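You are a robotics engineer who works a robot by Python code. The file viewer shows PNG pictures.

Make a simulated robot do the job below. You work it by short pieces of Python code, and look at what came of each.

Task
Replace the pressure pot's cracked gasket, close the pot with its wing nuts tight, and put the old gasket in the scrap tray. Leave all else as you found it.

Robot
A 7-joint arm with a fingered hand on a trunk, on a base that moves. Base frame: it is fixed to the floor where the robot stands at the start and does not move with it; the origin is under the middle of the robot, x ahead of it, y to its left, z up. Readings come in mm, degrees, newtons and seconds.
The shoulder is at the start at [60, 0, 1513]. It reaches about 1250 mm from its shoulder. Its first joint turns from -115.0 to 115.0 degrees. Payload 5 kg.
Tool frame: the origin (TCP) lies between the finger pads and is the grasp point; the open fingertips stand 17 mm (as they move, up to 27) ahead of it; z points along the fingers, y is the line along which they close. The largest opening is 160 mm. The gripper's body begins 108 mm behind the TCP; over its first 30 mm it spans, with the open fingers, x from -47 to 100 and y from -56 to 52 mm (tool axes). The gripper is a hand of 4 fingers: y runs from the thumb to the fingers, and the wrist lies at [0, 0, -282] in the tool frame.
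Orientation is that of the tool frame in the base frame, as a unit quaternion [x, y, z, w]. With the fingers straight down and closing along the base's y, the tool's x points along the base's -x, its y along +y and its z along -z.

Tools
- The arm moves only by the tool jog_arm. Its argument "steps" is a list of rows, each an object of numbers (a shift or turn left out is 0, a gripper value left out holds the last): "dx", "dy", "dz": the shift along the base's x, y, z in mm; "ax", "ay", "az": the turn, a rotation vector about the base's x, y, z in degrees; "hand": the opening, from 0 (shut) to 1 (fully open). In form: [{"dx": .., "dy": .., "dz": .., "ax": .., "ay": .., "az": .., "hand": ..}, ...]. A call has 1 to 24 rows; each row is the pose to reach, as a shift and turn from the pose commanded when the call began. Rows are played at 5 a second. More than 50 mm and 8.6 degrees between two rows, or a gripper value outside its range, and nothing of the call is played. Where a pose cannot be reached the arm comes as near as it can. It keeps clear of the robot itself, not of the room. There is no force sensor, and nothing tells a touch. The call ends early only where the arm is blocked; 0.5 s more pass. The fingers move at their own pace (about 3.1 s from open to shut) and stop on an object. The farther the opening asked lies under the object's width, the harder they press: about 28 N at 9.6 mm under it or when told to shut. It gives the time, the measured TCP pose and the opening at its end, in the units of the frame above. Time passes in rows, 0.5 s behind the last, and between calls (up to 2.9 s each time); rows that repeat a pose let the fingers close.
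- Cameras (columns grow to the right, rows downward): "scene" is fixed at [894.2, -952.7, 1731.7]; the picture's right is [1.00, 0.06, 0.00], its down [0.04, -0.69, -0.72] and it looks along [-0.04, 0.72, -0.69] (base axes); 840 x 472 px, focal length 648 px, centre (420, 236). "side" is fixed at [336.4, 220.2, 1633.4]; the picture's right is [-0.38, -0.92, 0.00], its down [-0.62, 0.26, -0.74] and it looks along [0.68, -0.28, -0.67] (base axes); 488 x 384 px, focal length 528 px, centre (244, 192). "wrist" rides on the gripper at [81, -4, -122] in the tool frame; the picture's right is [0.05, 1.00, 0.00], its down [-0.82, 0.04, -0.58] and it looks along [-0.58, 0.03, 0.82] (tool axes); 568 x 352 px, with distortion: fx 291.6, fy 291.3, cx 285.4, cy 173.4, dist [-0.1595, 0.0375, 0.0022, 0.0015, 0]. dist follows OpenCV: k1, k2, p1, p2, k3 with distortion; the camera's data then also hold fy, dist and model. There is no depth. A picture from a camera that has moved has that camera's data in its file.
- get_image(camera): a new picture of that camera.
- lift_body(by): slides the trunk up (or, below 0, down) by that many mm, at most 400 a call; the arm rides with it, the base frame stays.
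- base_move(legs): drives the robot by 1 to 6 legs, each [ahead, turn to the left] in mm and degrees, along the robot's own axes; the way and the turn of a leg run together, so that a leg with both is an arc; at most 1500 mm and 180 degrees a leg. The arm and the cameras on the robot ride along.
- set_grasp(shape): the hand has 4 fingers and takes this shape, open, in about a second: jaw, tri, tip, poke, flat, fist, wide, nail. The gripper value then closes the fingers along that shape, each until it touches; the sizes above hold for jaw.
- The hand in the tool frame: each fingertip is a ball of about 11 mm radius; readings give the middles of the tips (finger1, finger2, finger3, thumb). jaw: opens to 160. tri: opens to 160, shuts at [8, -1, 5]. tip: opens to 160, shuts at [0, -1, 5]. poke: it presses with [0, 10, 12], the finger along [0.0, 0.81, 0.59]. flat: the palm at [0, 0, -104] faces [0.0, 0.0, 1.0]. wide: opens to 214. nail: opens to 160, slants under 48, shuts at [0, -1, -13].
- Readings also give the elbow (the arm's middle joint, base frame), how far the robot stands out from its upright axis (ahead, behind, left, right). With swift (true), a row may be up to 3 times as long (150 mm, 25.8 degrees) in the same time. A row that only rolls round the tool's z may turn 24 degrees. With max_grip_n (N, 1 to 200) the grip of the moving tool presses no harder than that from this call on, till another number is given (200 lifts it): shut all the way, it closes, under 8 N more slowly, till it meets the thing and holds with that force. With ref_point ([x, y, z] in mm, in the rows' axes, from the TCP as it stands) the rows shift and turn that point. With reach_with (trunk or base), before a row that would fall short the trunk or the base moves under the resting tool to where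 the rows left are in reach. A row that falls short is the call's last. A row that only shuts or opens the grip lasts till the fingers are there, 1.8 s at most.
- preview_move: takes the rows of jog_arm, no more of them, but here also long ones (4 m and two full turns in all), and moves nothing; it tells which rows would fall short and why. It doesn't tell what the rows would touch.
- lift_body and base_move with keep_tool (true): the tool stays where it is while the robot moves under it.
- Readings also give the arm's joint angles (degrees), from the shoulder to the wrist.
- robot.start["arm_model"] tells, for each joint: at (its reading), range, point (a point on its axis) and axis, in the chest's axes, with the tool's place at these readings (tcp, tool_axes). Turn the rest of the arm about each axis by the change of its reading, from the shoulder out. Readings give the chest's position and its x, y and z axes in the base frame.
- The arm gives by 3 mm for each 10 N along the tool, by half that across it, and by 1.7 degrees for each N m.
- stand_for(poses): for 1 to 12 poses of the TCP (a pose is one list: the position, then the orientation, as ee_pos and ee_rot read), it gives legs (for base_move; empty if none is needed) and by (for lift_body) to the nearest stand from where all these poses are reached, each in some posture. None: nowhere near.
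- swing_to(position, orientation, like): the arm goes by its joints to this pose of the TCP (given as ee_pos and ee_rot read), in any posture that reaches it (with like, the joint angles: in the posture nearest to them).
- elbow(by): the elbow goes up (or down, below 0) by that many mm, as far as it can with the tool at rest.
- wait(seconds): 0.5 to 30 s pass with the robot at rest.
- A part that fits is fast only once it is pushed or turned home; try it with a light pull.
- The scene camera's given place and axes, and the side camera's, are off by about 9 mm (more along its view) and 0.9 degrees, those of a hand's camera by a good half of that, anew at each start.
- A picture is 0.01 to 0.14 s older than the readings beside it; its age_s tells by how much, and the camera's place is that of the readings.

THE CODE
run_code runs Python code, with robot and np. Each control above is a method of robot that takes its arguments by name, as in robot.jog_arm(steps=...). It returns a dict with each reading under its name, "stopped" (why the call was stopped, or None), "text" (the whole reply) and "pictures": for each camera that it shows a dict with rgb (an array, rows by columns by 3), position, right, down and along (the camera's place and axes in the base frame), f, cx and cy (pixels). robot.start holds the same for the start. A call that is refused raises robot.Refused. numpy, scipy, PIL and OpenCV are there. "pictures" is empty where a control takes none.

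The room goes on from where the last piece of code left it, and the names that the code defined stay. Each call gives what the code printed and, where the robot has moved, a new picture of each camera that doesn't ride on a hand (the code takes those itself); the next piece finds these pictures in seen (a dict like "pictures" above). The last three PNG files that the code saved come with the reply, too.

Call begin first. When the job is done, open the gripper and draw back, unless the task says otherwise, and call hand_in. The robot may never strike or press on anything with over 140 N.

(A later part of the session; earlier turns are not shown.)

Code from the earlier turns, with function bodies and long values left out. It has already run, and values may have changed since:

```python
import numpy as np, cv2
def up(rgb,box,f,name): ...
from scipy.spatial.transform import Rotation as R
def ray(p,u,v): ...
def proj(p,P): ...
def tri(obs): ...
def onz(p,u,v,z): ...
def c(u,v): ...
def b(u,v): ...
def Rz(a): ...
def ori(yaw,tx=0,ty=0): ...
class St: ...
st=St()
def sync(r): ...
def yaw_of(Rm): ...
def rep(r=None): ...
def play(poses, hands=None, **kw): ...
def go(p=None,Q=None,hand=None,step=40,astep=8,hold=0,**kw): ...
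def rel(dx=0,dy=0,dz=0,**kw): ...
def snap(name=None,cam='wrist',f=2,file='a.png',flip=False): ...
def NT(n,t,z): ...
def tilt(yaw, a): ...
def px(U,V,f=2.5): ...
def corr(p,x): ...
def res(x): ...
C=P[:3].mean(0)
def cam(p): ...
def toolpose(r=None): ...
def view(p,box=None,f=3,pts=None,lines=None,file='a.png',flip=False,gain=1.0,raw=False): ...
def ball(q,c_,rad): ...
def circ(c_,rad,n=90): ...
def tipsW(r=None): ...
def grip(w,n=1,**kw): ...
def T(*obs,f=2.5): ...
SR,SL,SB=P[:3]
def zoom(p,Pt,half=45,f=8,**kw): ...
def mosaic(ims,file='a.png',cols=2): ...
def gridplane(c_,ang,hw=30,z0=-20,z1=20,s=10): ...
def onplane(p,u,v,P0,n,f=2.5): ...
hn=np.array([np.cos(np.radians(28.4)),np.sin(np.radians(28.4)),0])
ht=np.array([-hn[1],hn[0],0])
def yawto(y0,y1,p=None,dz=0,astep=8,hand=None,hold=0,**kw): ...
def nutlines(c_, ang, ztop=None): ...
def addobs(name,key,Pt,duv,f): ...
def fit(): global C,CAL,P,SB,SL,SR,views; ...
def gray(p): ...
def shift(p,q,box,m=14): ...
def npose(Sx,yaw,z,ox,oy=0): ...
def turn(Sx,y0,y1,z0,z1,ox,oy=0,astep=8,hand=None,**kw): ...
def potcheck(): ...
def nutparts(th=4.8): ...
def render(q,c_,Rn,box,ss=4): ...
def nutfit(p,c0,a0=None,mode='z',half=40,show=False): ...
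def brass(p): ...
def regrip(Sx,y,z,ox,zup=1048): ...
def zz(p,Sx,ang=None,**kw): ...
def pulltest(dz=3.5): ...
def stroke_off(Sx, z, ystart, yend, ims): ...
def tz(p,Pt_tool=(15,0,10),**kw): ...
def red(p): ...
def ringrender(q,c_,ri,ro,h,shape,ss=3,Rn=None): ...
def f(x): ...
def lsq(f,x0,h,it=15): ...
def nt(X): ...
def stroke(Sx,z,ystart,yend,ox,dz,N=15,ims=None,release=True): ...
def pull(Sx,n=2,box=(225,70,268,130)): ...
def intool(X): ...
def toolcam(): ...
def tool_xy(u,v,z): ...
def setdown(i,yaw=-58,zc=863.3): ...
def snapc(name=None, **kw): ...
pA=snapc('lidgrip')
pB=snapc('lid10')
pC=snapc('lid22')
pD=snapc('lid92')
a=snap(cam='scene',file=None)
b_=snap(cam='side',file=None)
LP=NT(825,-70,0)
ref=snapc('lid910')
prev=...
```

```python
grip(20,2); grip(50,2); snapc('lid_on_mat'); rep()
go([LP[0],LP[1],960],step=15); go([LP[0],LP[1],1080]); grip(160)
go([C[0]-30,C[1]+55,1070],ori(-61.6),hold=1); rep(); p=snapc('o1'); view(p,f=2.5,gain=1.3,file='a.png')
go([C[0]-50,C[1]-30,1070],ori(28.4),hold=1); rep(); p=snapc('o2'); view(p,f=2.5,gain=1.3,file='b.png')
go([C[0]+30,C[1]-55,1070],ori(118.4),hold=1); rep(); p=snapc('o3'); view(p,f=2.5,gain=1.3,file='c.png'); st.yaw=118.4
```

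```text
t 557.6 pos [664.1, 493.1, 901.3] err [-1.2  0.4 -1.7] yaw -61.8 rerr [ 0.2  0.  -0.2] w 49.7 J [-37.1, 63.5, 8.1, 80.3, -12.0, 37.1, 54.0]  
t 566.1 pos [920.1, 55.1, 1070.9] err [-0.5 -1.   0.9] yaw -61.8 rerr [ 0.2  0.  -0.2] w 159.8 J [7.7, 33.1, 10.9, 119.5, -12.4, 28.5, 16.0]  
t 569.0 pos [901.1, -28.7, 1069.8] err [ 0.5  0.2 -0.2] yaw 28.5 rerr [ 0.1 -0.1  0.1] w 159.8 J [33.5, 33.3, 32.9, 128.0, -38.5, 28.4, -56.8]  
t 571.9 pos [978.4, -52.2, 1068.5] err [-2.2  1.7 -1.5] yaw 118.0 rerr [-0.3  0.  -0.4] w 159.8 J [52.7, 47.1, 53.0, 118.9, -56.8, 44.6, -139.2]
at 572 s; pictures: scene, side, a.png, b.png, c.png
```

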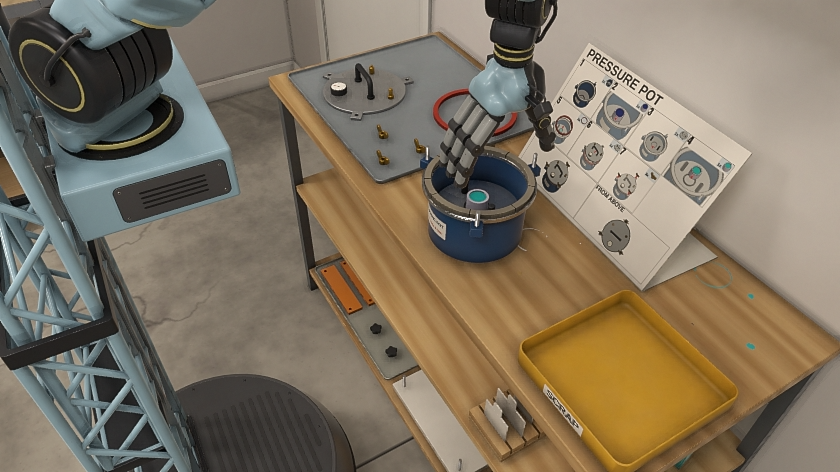

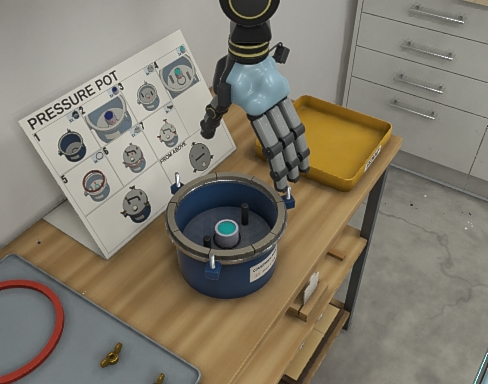

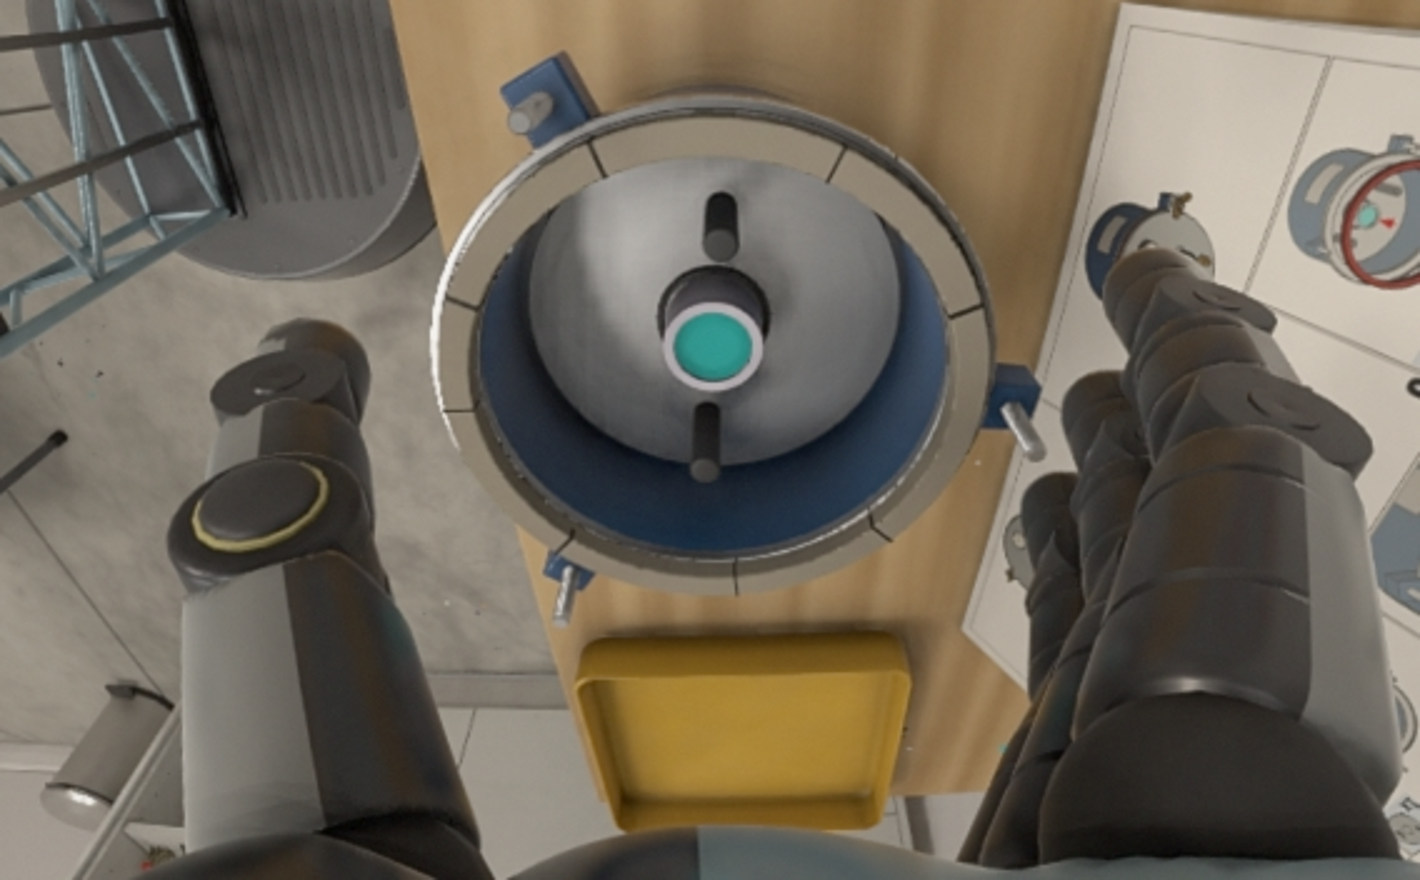

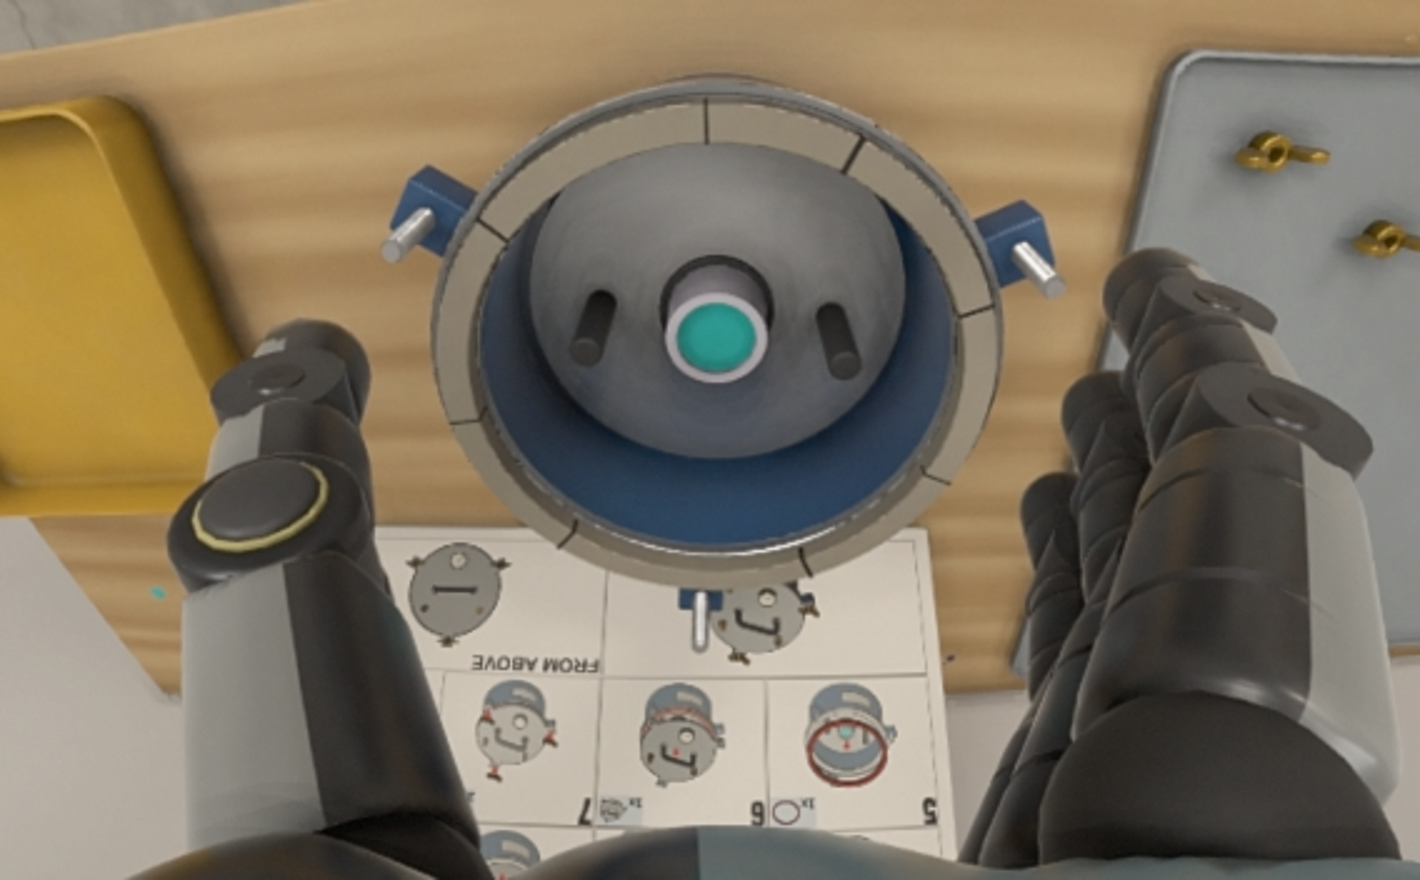

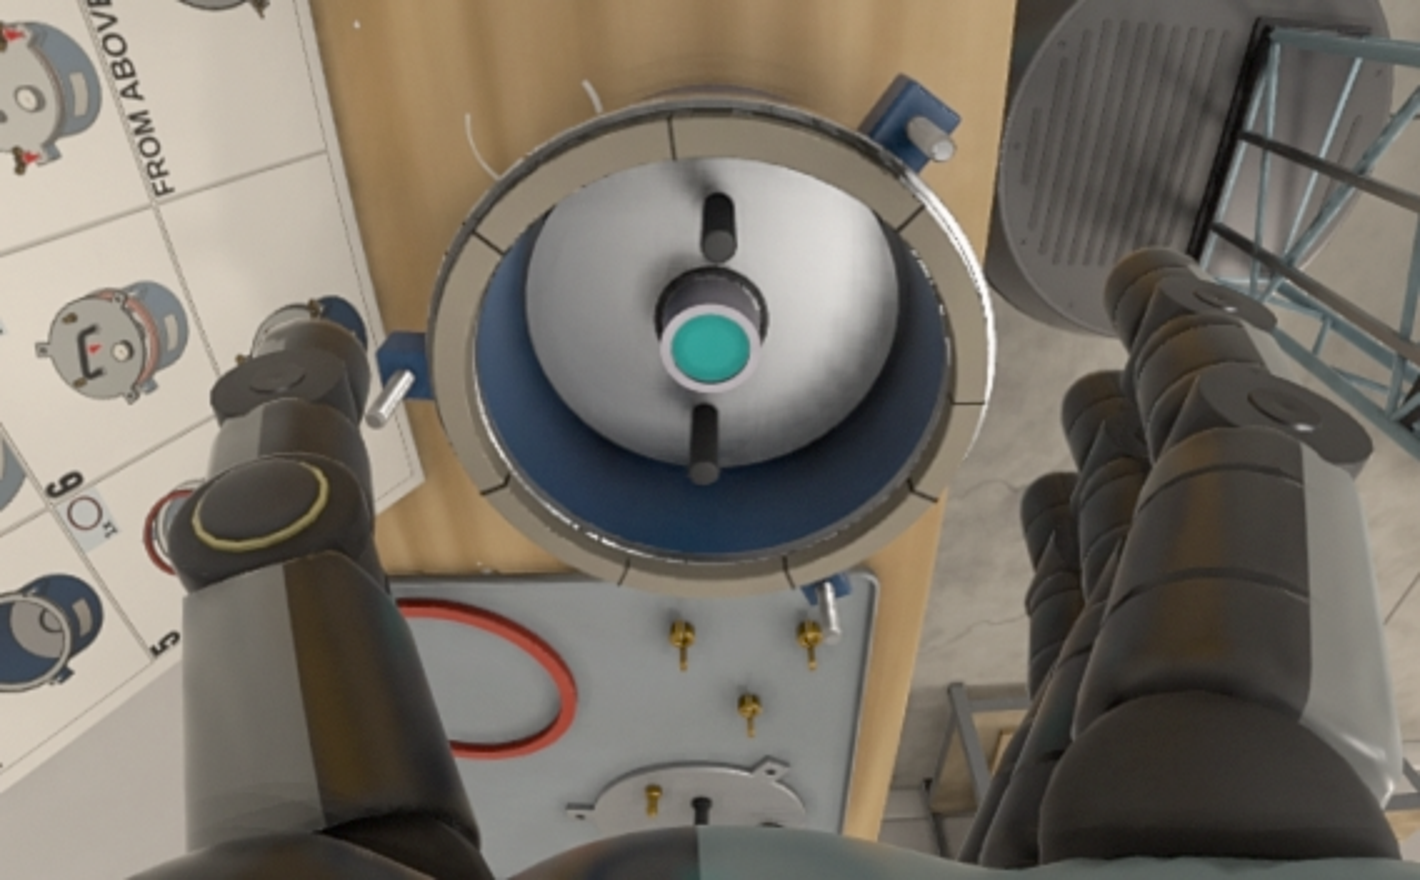

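```python
go([*(C-hn*125)[:2],1075],ori(28.4)); go([*(C-hn*125)[:2],1010],tilt(28.4,35),hold=1); rep()
p=snapc('o4'); view(p,f=2.5,gain=1.3,file='a.png',flip=True)
Pf=np.array([*(C-hn*103)[:2],973.5])
L=[circ([*C[:2],z],r_) for z,r_ in ((973.5,103),(973.5,91))]
mosaic([zoom(p,Pf,half=50,f=8,file=None,gain=1.3,flip=True),zoom(p,Pf,half=50,f=8,file=None,gain=1.3,flip=True,lines=L+gridplane(Pf,118.4,hw=10,z0=-20,z1=0,s=5))],'b.png')
go([*(C-hn*125)[:2],1060],ori(28.4)); st.yaw=28.4
```

```text
!! time: 577.1
ee_pos: [840.1, -59.0, 1045.9]
ee_rot: [-0.24, 0.962, 0.034, 0.128]
gripper_width: 159.8
shape: jaw
fingertips: [[30.1, 91.0, 5.8], [-0.6, 91.1, 7.1], [-30.1, 90.2, 5.6], [-0.1, -93.0, 3.7]]
joint angles: [-21.5, 30.1, -29.7, 146.8, -57.9, -16.9, -30.2]
elbow: [638.7, -38.3, 1758.6]
out of reach, approached as far as the arm can: row 3 (row 3: joint 4 at its end (1 is at the shoulder); short by 10.0 mm and 6.0 degrees)
joints allow a turn about the tool's z of: [350.0, -170.0]
trunk travel left (down, up): [-698.0, 292.0]
robot x, y, heading: [403.3, -284.6, 31.5]
stands out: [541.0, 310.0, 350.0, 350.0]
chest position: [402.4, -283.8, 1342.1]
chest axes: [[0.8489, 0.5286, -0.0001], [-0.5286, 0.8489, 0.0003], [0.0003, -0.0002, 1.0]]
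Traceback (most recent call last):
  File "code54", line 2, in <module>
    go([*(C-hn*125)[:2],1075],ori(28.4)); go([*(C-hn*125)[:2],1010],tilt(28.4,35),hold=1); rep()
                                          ~~^^^^^^^^^^^^^^^^^^^^^^^^^^^^^^^^^^^^^^^^^^^^^
  File "code5", line 37, in go
    return play(poses,[hand]*len(poses),**kw)
  File "code5", line 29, in play
    print('!!',r['text']); sync(r); raise RuntimeError('stopped')
                                    ^^^^^^^^^^^^^^^^^^^^^^^^^^^^^
RuntimeError: stopped
at 577 s; pictures: scene, side
```

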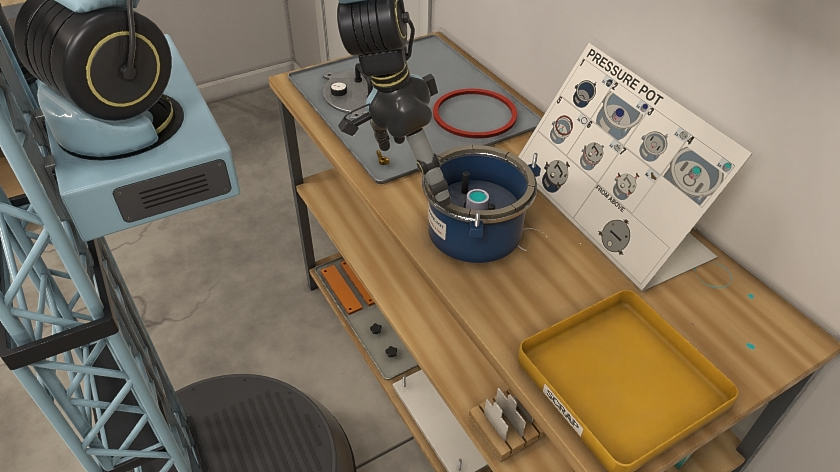

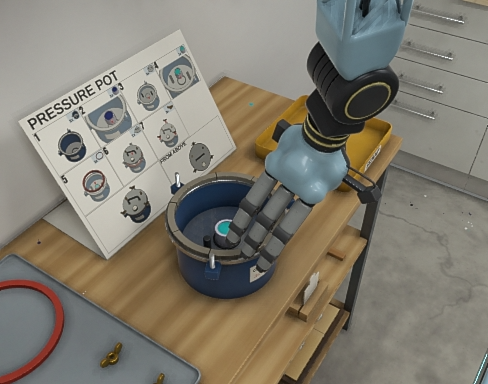

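```python
go([*(C-hn*60)[:2],1090],ori(28.4)); st.yaw=28.4
st.r=robot.elbow(by=200)
def rezero(n=10,amp=12):
    p0=st.p.copy(); Q0=st.R; E=[];A=[]
    for k in range(n):
        go(p0+amp*np.array([np.cos(2.4*k),np.sin(2.4*k),0.5+0.5*np.cos(1.3*k)]),Rz(4*(-1)**k)*Q0,hold=2)
        pm,Qm=toolpose(); E.append(pm-st.p); A.append((Qm*st.R.inv()).as_rotvec(degrees=True))
    e=np.mean(E,0); a=np.mean(A,0); print('rezero',e.round(2),a.round(2),np.std(E,0).round(2))
    st.p=st.p+e; st.R=R.from_rotvec(a,degrees=True)*st.R; go(p0,Q0,hold=1)
rezero(12); rep()
go([*(C-ht*125)[:2],1075],ori(110)); print(robot.preview_move(steps=[dict(dz=-65,ax=35*np.sin(np.radians(110)),ay=-35*np.cos(np.radians(110)))])['text'])
```

```text
rezero [1.12 0.46 0.45] [-0.17 -0.02  0.16] [0.86 0.95 1.42]
t 593.2 pos [898.4, -28.2, 1089.6] err [ 0.6 -0.7 -0.4] yaw 28.2 rerr [-0.1 -0.  -0.2] w 159.8 J [-25.9, 31.7, -36.3, 128.0, -143.0, -30.9, 54.7]  
every row is in reach
fingertips at the last pose, as now bent (base frame): [[932.0, -159.0, 988.0], [924.0, -136.0, 1005.0], [916.0, -113.0, 1022.0], [1097.0, -74.0, 1006.0]]
at 596 s; pictures: scene, side
```

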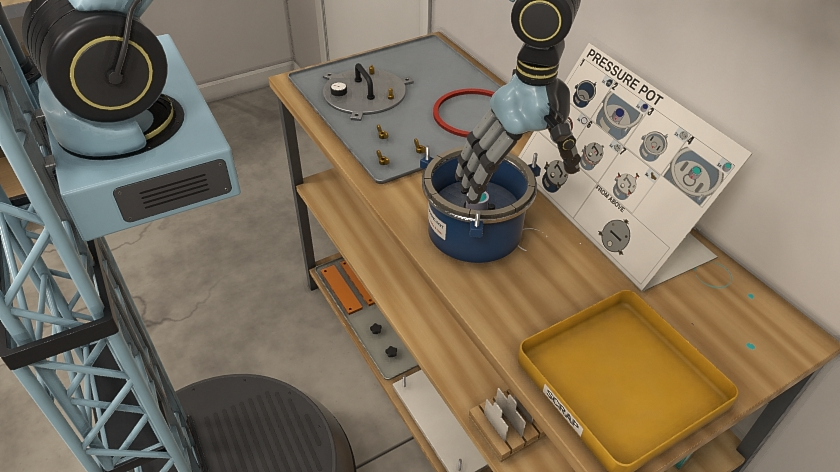

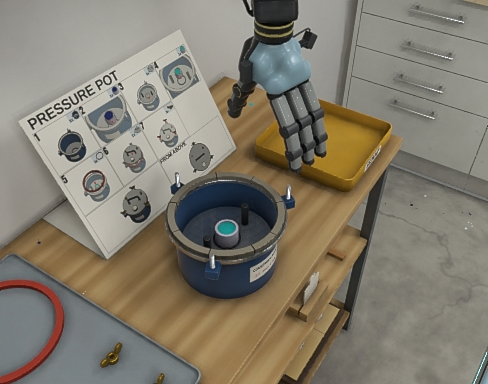

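```python
go([*(C-ht*140)[:2],1020],tilt(110,35),hold=1); rep()
p=snapc('o4'); view(p,f=2.5,gain=1.3,file='a.png',flip=True)
e=np.array([np.cos(np.radians(110)),np.sin(np.radians(110)),0])
Pf=np.array([*(C-e*103)[:2],973.5])
L=[circ([*C[:2],z],r_) for z,r_ in ((973.5,103),(973.5,91))]
mosaic([zoom(p,Pf,half=50,f=8,file=None,gain=1.3,flip=True),zoom(p,Pf,half=50,f=8,file=None,gain=1.3,flip=True,lines=L+gridplane(Pf,20,hw=10,z0=-20,z1=0,s=5))],'b.png')
go([*(C-ht*125)[:2],1100],ori(100)); rep()
```

```text
t 597.6 pos [1017.7, -122.1, 1018.7] err [ 0.6 -0.  -1.3] yaw 110.0 rerr [-0.1  0.2 -0. ] w 159.8 J [20.5, 48.3, -17.0, 109.2, -123.0, -57.1, -68.0]  
t 599.3 pos [1010.7, -105.7, 1098.2] err [ 0.7  3.2 -1.8] yaw 100.1 rerr [0.2 0.  0.1] w 159.8 J [-13.2, 37.2, -38.1, 116.9, -142.8, -38.4, -27.8]
at 599 s; pictures: scene, side, a.png, b.png
```

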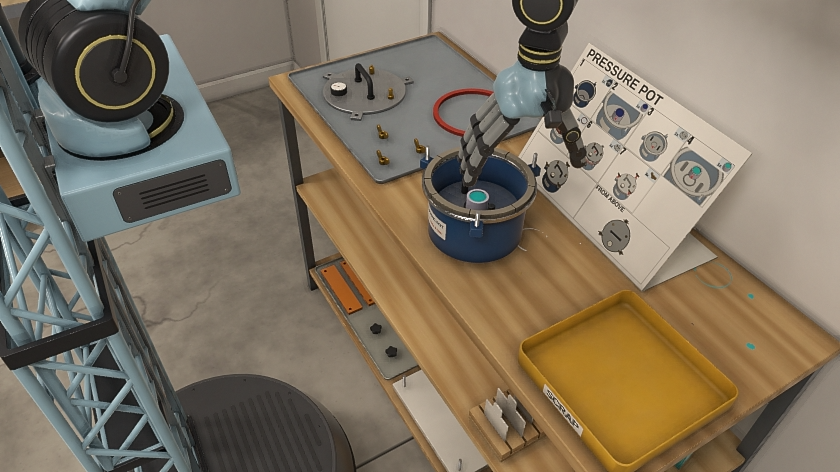

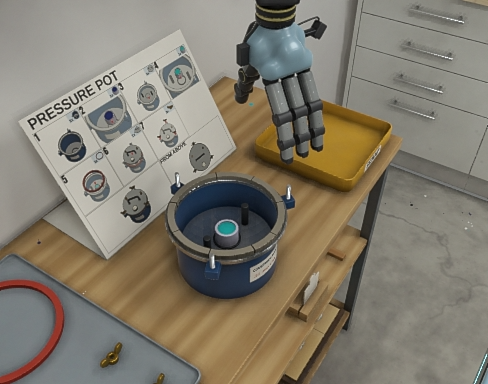

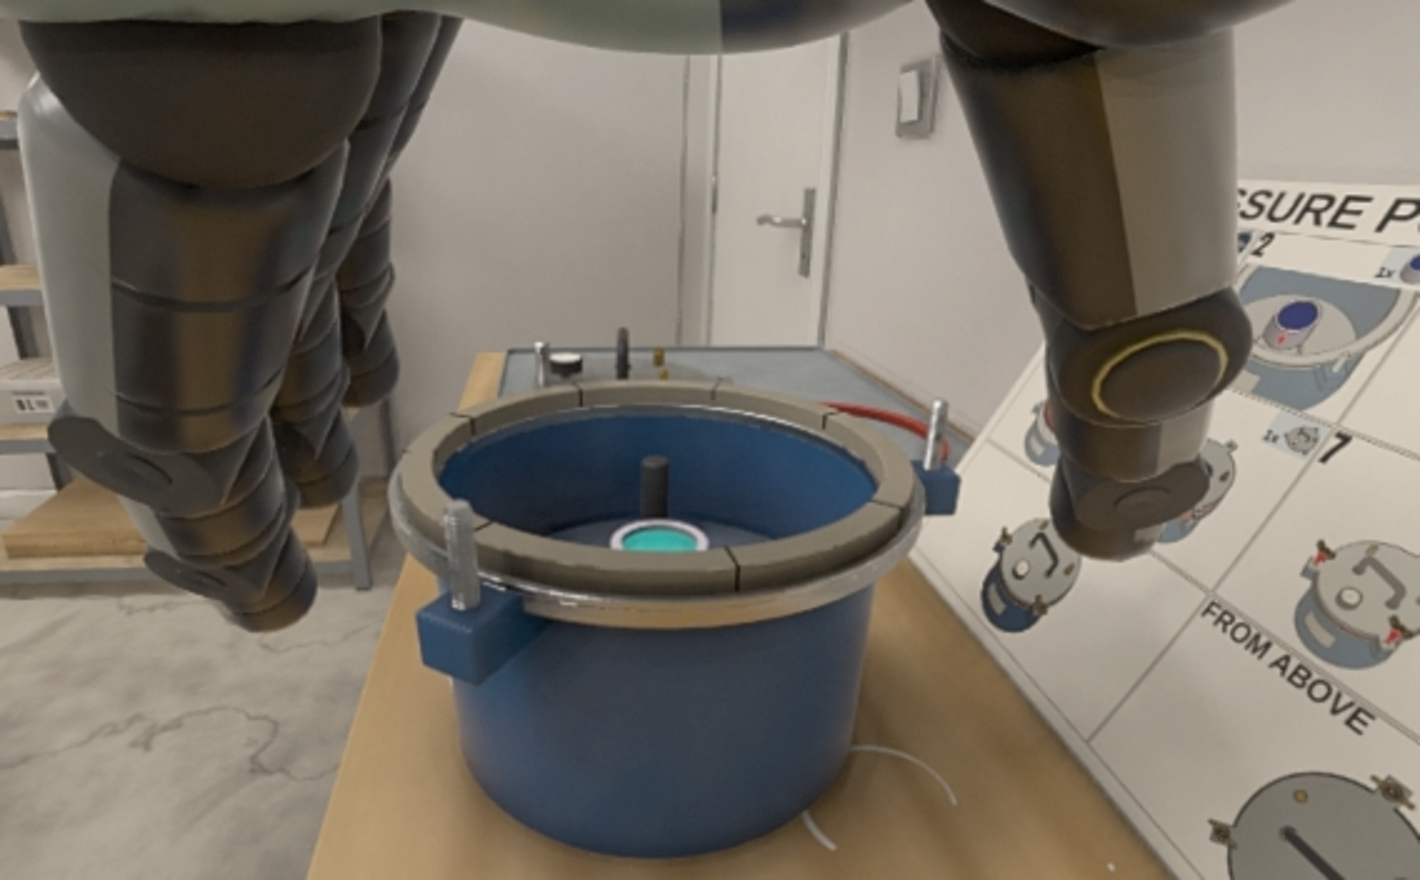

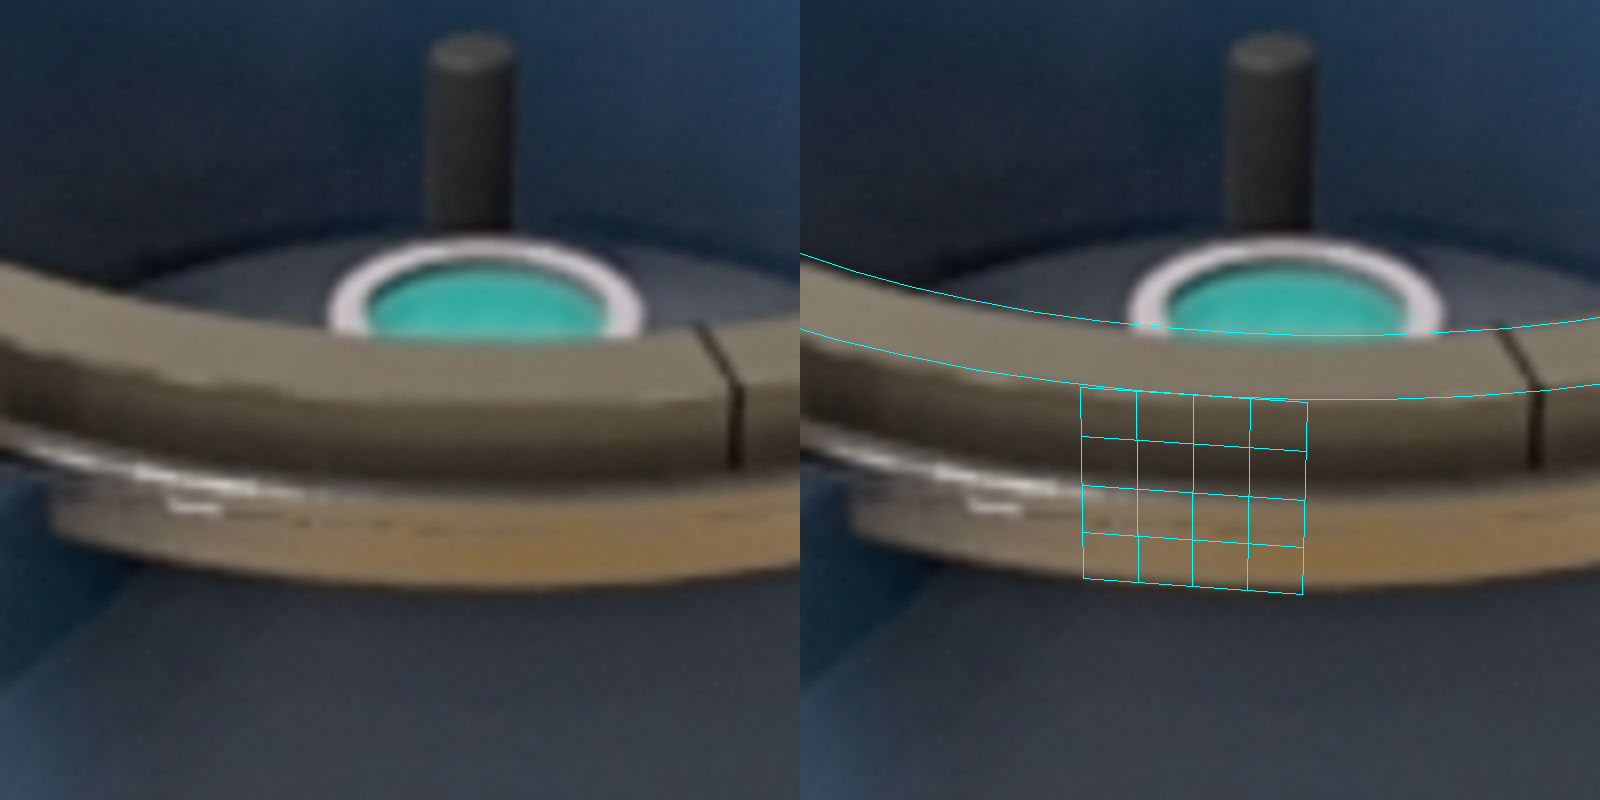

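```python
go([950,-90,1250],ori(30))
r=robot.swing_to(position=[950,-90,1250],orientation=ori(30).as_quat().tolist(),like=[20,12,5,120,-5,45,-85]); sync(r); rep()
st.p=np.array([950,-90,1250.]); st.R=ori(30); rep(); st.yaw=30
go([950,-60,1130]); rezero(12)
st.r=robot.set_grasp(shape='wide'); robot.wait(seconds=1); print(st.r['gripper_width'],st.r['fingertips'])
for h in (1,0.96,0.92,0.88):
    play([(st.p,st.R)]*2,[h]*2); print(h,st.r['gripper_width'],st.r['fingertips'])
play([(st.p,st.R)]*2,[1]*2); p=snapc('wide'); view(p,f=2.5,gain=1.3,lines=[ball(cam(p),t,r_) for t,r_ in zip(tipsW(),(11,11,11,13))]); rep()
```

```text
t 609.2 pos [949.1, -90.8, 1251.1] err [0. 0. 0.] yaw 30.1 rerr [0. 0. 0.] w 159.8 J [27.3, 14.0, 15.2, 119.9, -5.2, 46.9, -97.1]  
t 609.2 pos [949.1, -90.8, 1251.1] err [-0.9 -0.8  1.1] yaw 30.1 rerr [-0.2  0.3  0.1] w 159.8 J [27.3, 14.0, 15.2, 119.9, -5.2, 46.9, -97.1]  
rezero [0.01 0.61 0.83] [-0.04 -0.02 -0.04] [0.94 1.07 0.74]
212.6 [[30.1, 117.9, -11.3], [-0.2, 118.2, -11.3], [-29.4, 116.0, -10.4], [0.0, -118.5, -15.1]]
1 212.7 [[30.1, 117.9, -11.3], [-0.2, 118.2, -11.3], [-29.4, 116.0, -10.4], [-0.2, -120.3, -15.9]]
0.96 204.7 [[29.3, 111.8, -8.6], [0.4, 112.1, -8.5], [-30.4, 113.4, -8.9], [0.5, -113.9, -10.7]]
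0.92 195.7 [[29.9, 109.7, -5.7], [-0.3, 108.8, -5.4], [-30.0, 108.6, -6.8], [-0.7, -111.9, -7.9]]
0.88 190.1 [[29.6, 104.0, -1.4], [-0.3, 105.1, -2.8], [-30.3, 103.3, -1.9], [-0.3, -105.3, -3.6]]
t 629.0 pos [949.4, -60.4, 1132.3] err [-0.6 -0.4  2.3] yaw 30.0 rerr [-0.   0.1  0. ] w 212.8 J [22.6, 25.3, 14.0, 122.6, -10.9, 33.3, -88.9]
at 629 s; pictures: scene, side, a.png
```

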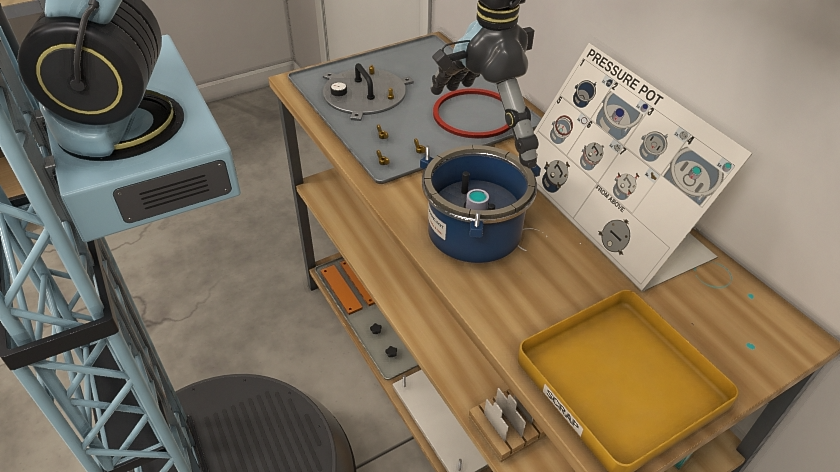

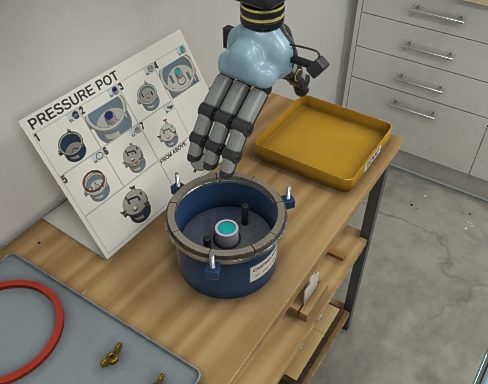

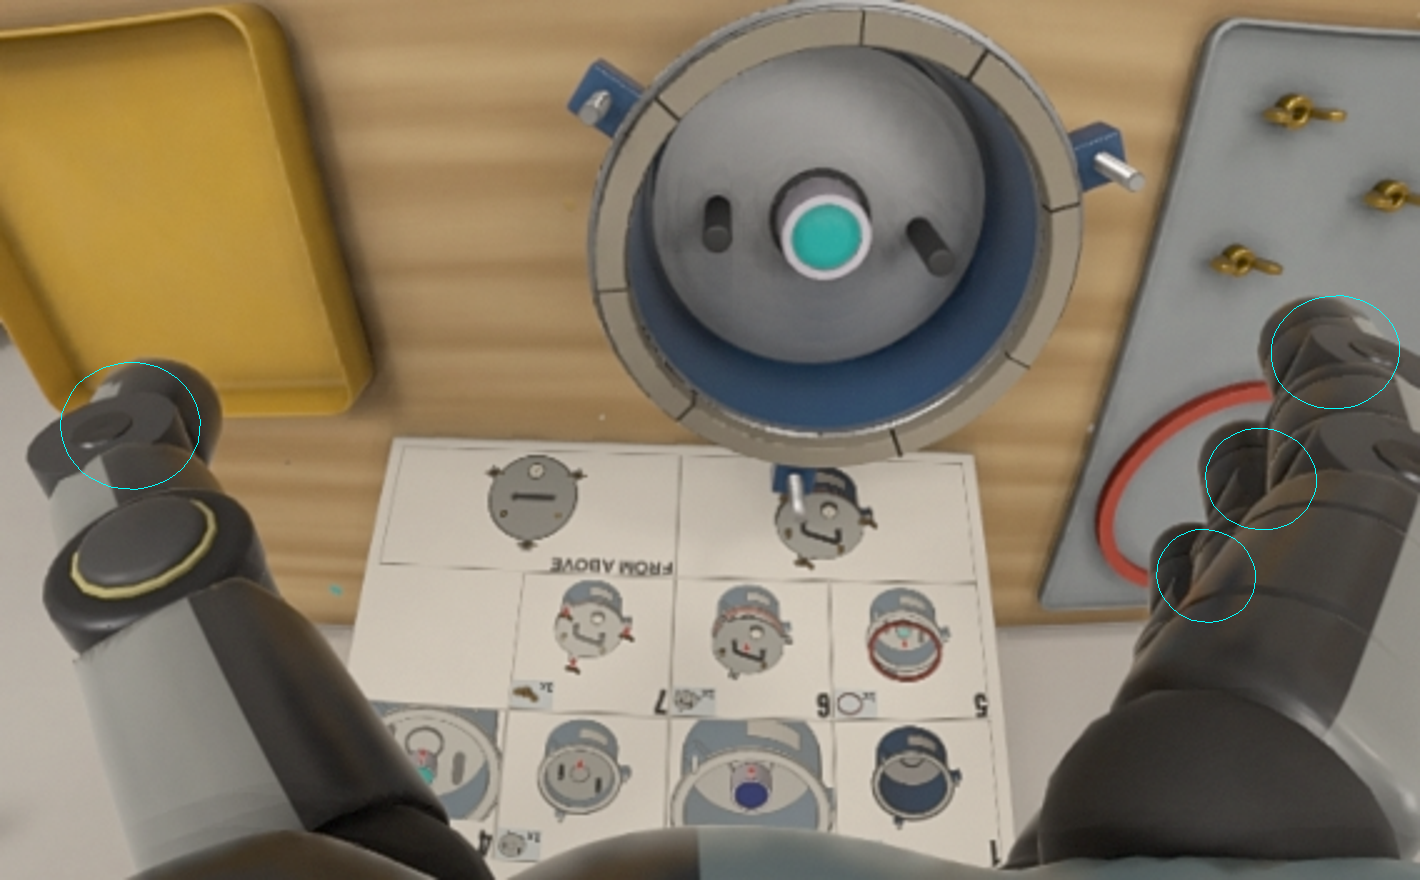

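```python
YG=-22
go([C[0],C[1],1080],ori(YG)); go([C[0],C[1],1000],step=15,hold=2); rep(); st.yaw=YG
p=snapc('wg0'); L=[circ([*C[:2],973.3],103),circ([*C[:2],973.3],91)]
view(p,f=2.5,gain=1.3,lines=L,pts=[SR,SL,SB])
print((tipsW()-[C[0],C[1],0]).round(1))
a=snap(cam='scene',file=None); b_=snap(cam='side',file=None)
mosaic([view(a,(400,90,560,270),5,file=None),view(b_,(150,120,310,300),5,file=None)],'b.png')
```

```text
t 632.7 pos [949.1, 0.2, 1000.3] err [-1.5 -0.9  0.3] yaw -21.8 rerr [-0.2 -0.3  0.2] w 212.9 J [4.9, 40.0, 0.1, 119.3, -0.8, 20.6, -40.5]  
[[  13.9  120.7 1011.7]
 [  43.3  108.8 1011.8]
 [  70.7   98.5 1012.4]
 [ -46.2 -112.1 1016.5]]
at 633 s; pictures: scene, side, a.png, b.png
```

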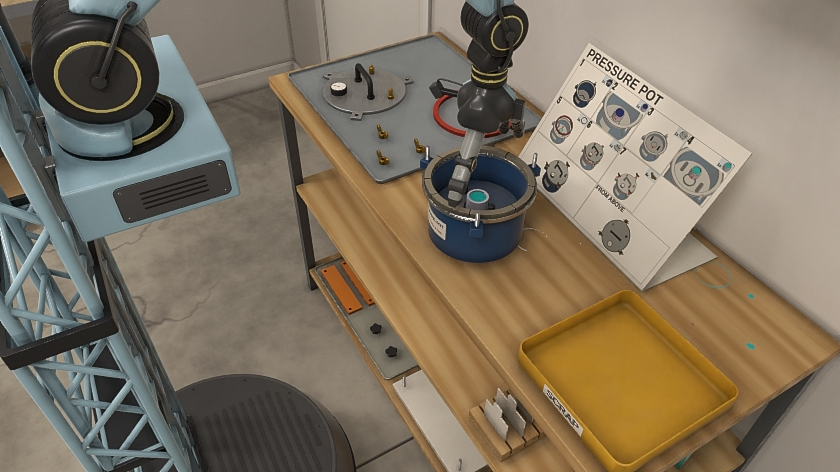

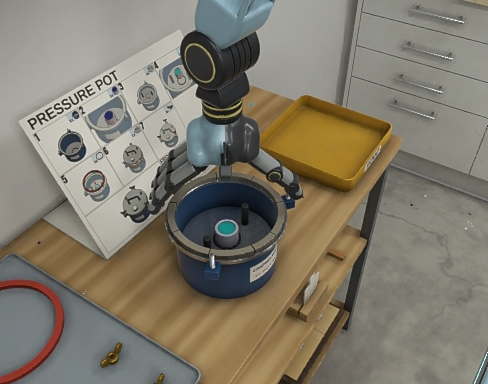

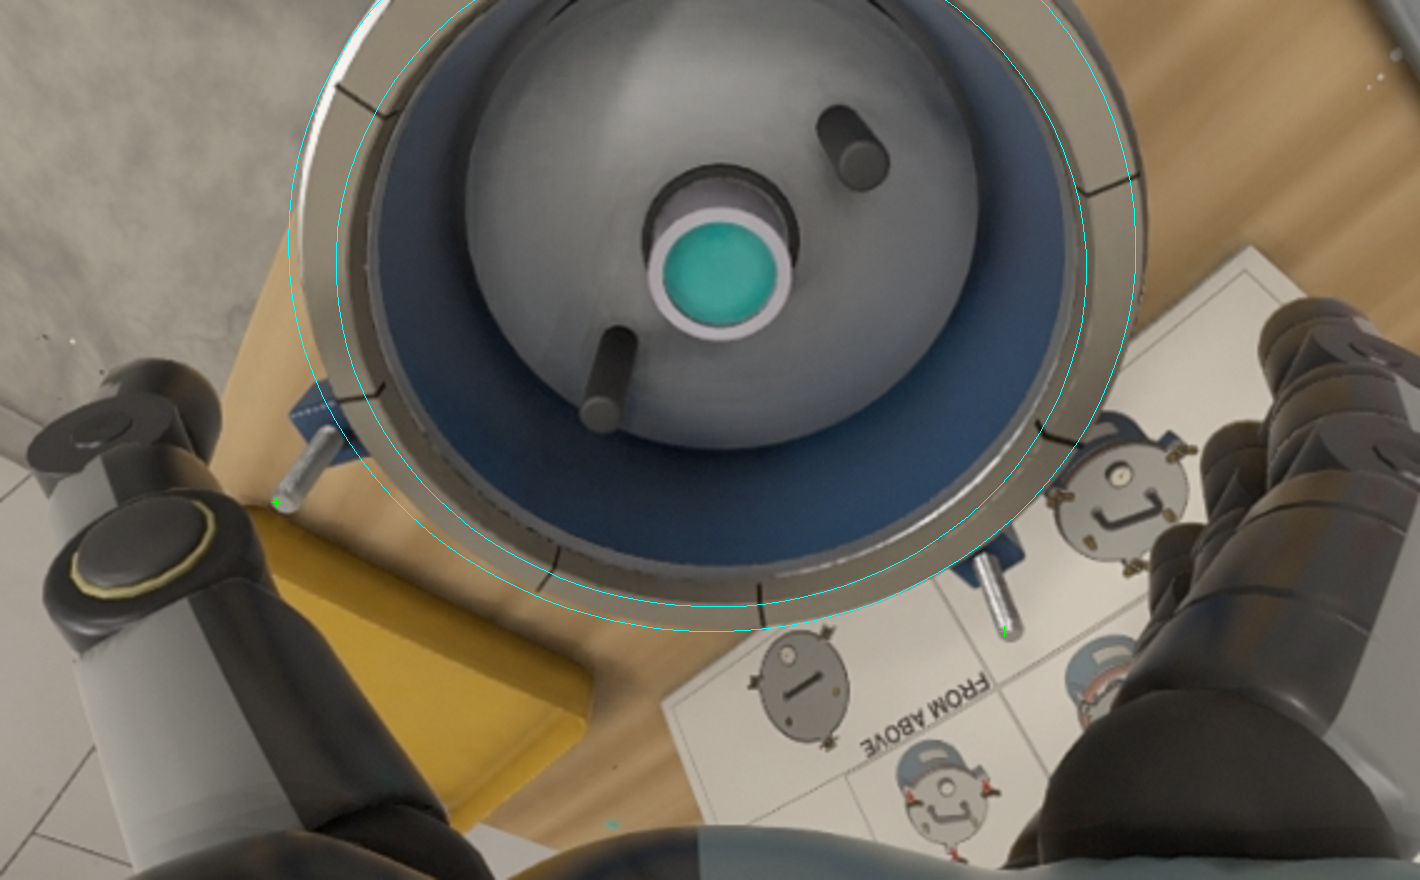

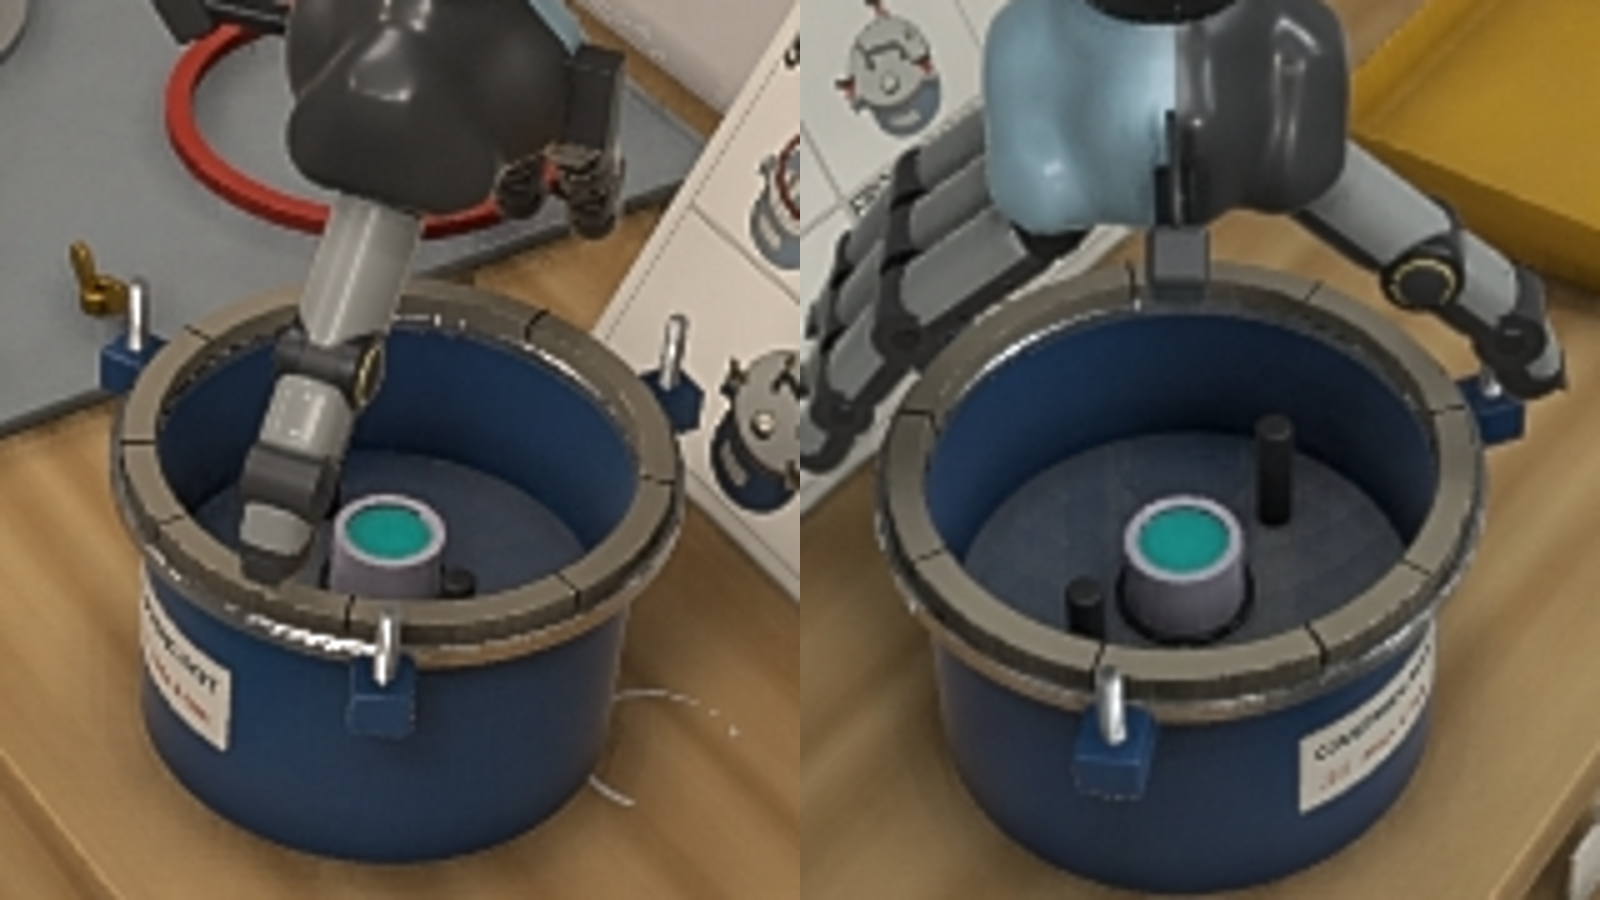

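```python
def hand(h,n=2,**kw): return play([(st.p,st.R)]*n,[h]*n,**kw)
G0=np.array([C[0],C[1],0])+st.R.apply([0,1.5,0])
go([G0[0],G0[1],980],step=8); go([G0[0],G0[1],969.5],step=3,hold=2); rep(); print(st.r['fingertips'])
p0_=snapc('wg1')
hand(0.8,3,max_grip_n=12); robot.wait(seconds=0.5); rep(); print(st.r['fingertips']); p1=snapc('wg2')
rel(dz=7,step=1.5,hold=2); rep(); print(st.r['fingertips']); p2=snapc('wg3')
mosaic([view(q,f=1.5,gain=1.3,file=None,lines=L) for q in (p0_,p1,p2)])
a=snap(cam='scene',file=None); b_=snap(cam='side',file=None)
mosaic([view(a,(400,90,560,270),5,file=None),view(b_,(150,120,310,300),5,file=None)],'b.png')
```

```text
t 635.0 pos [952.1, 2.7, 969.7] err [1.  0.2 0.2] yaw -21.8 rerr [-0.1 -0.3  0.2] w 212.9 J [4.8, 43.4, 0.1, 118.4, -0.9, 18.0, -40.2]  
[[30.8, 118.6, -11.7], [-0.9, 118.4, -11.6], [-30.2, 119.1, -12.0], [0.2, -119.9, -16.1]]
t 636.4 pos [951.8, 1.1, 971.1] err [ 0.7 -1.4  1.6] yaw -21.8 rerr [-0.4  0.2  0.2] w 188.6 J [4.7, 43.3, -0.1, 118.2, -1.0, 18.9, -40.2]  
[[30.2, 107.0, -4.1], [0.2, 110.7, -5.9], [-29.4, 108.1, -4.5], [0.5, -110.0, -7.5]]
t 638.3 pos [951.6, 2.0, 975.7] err [ 0.5 -0.5 -0.8] yaw -21.8 rerr [ 0.3 -0.1  0.2] w 190.5 J [5.4, 42.7, 0.5, 118.6, -0.8, 18.6, -40.5]  
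[[30.1, 105.8, -3.8], [0.8, 110.3, -5.9], [-29.9, 107.2, -4.0], [0.3, -110.2, -7.4]]
at 638 s; pictures: scene, side, a.png, b.png
```

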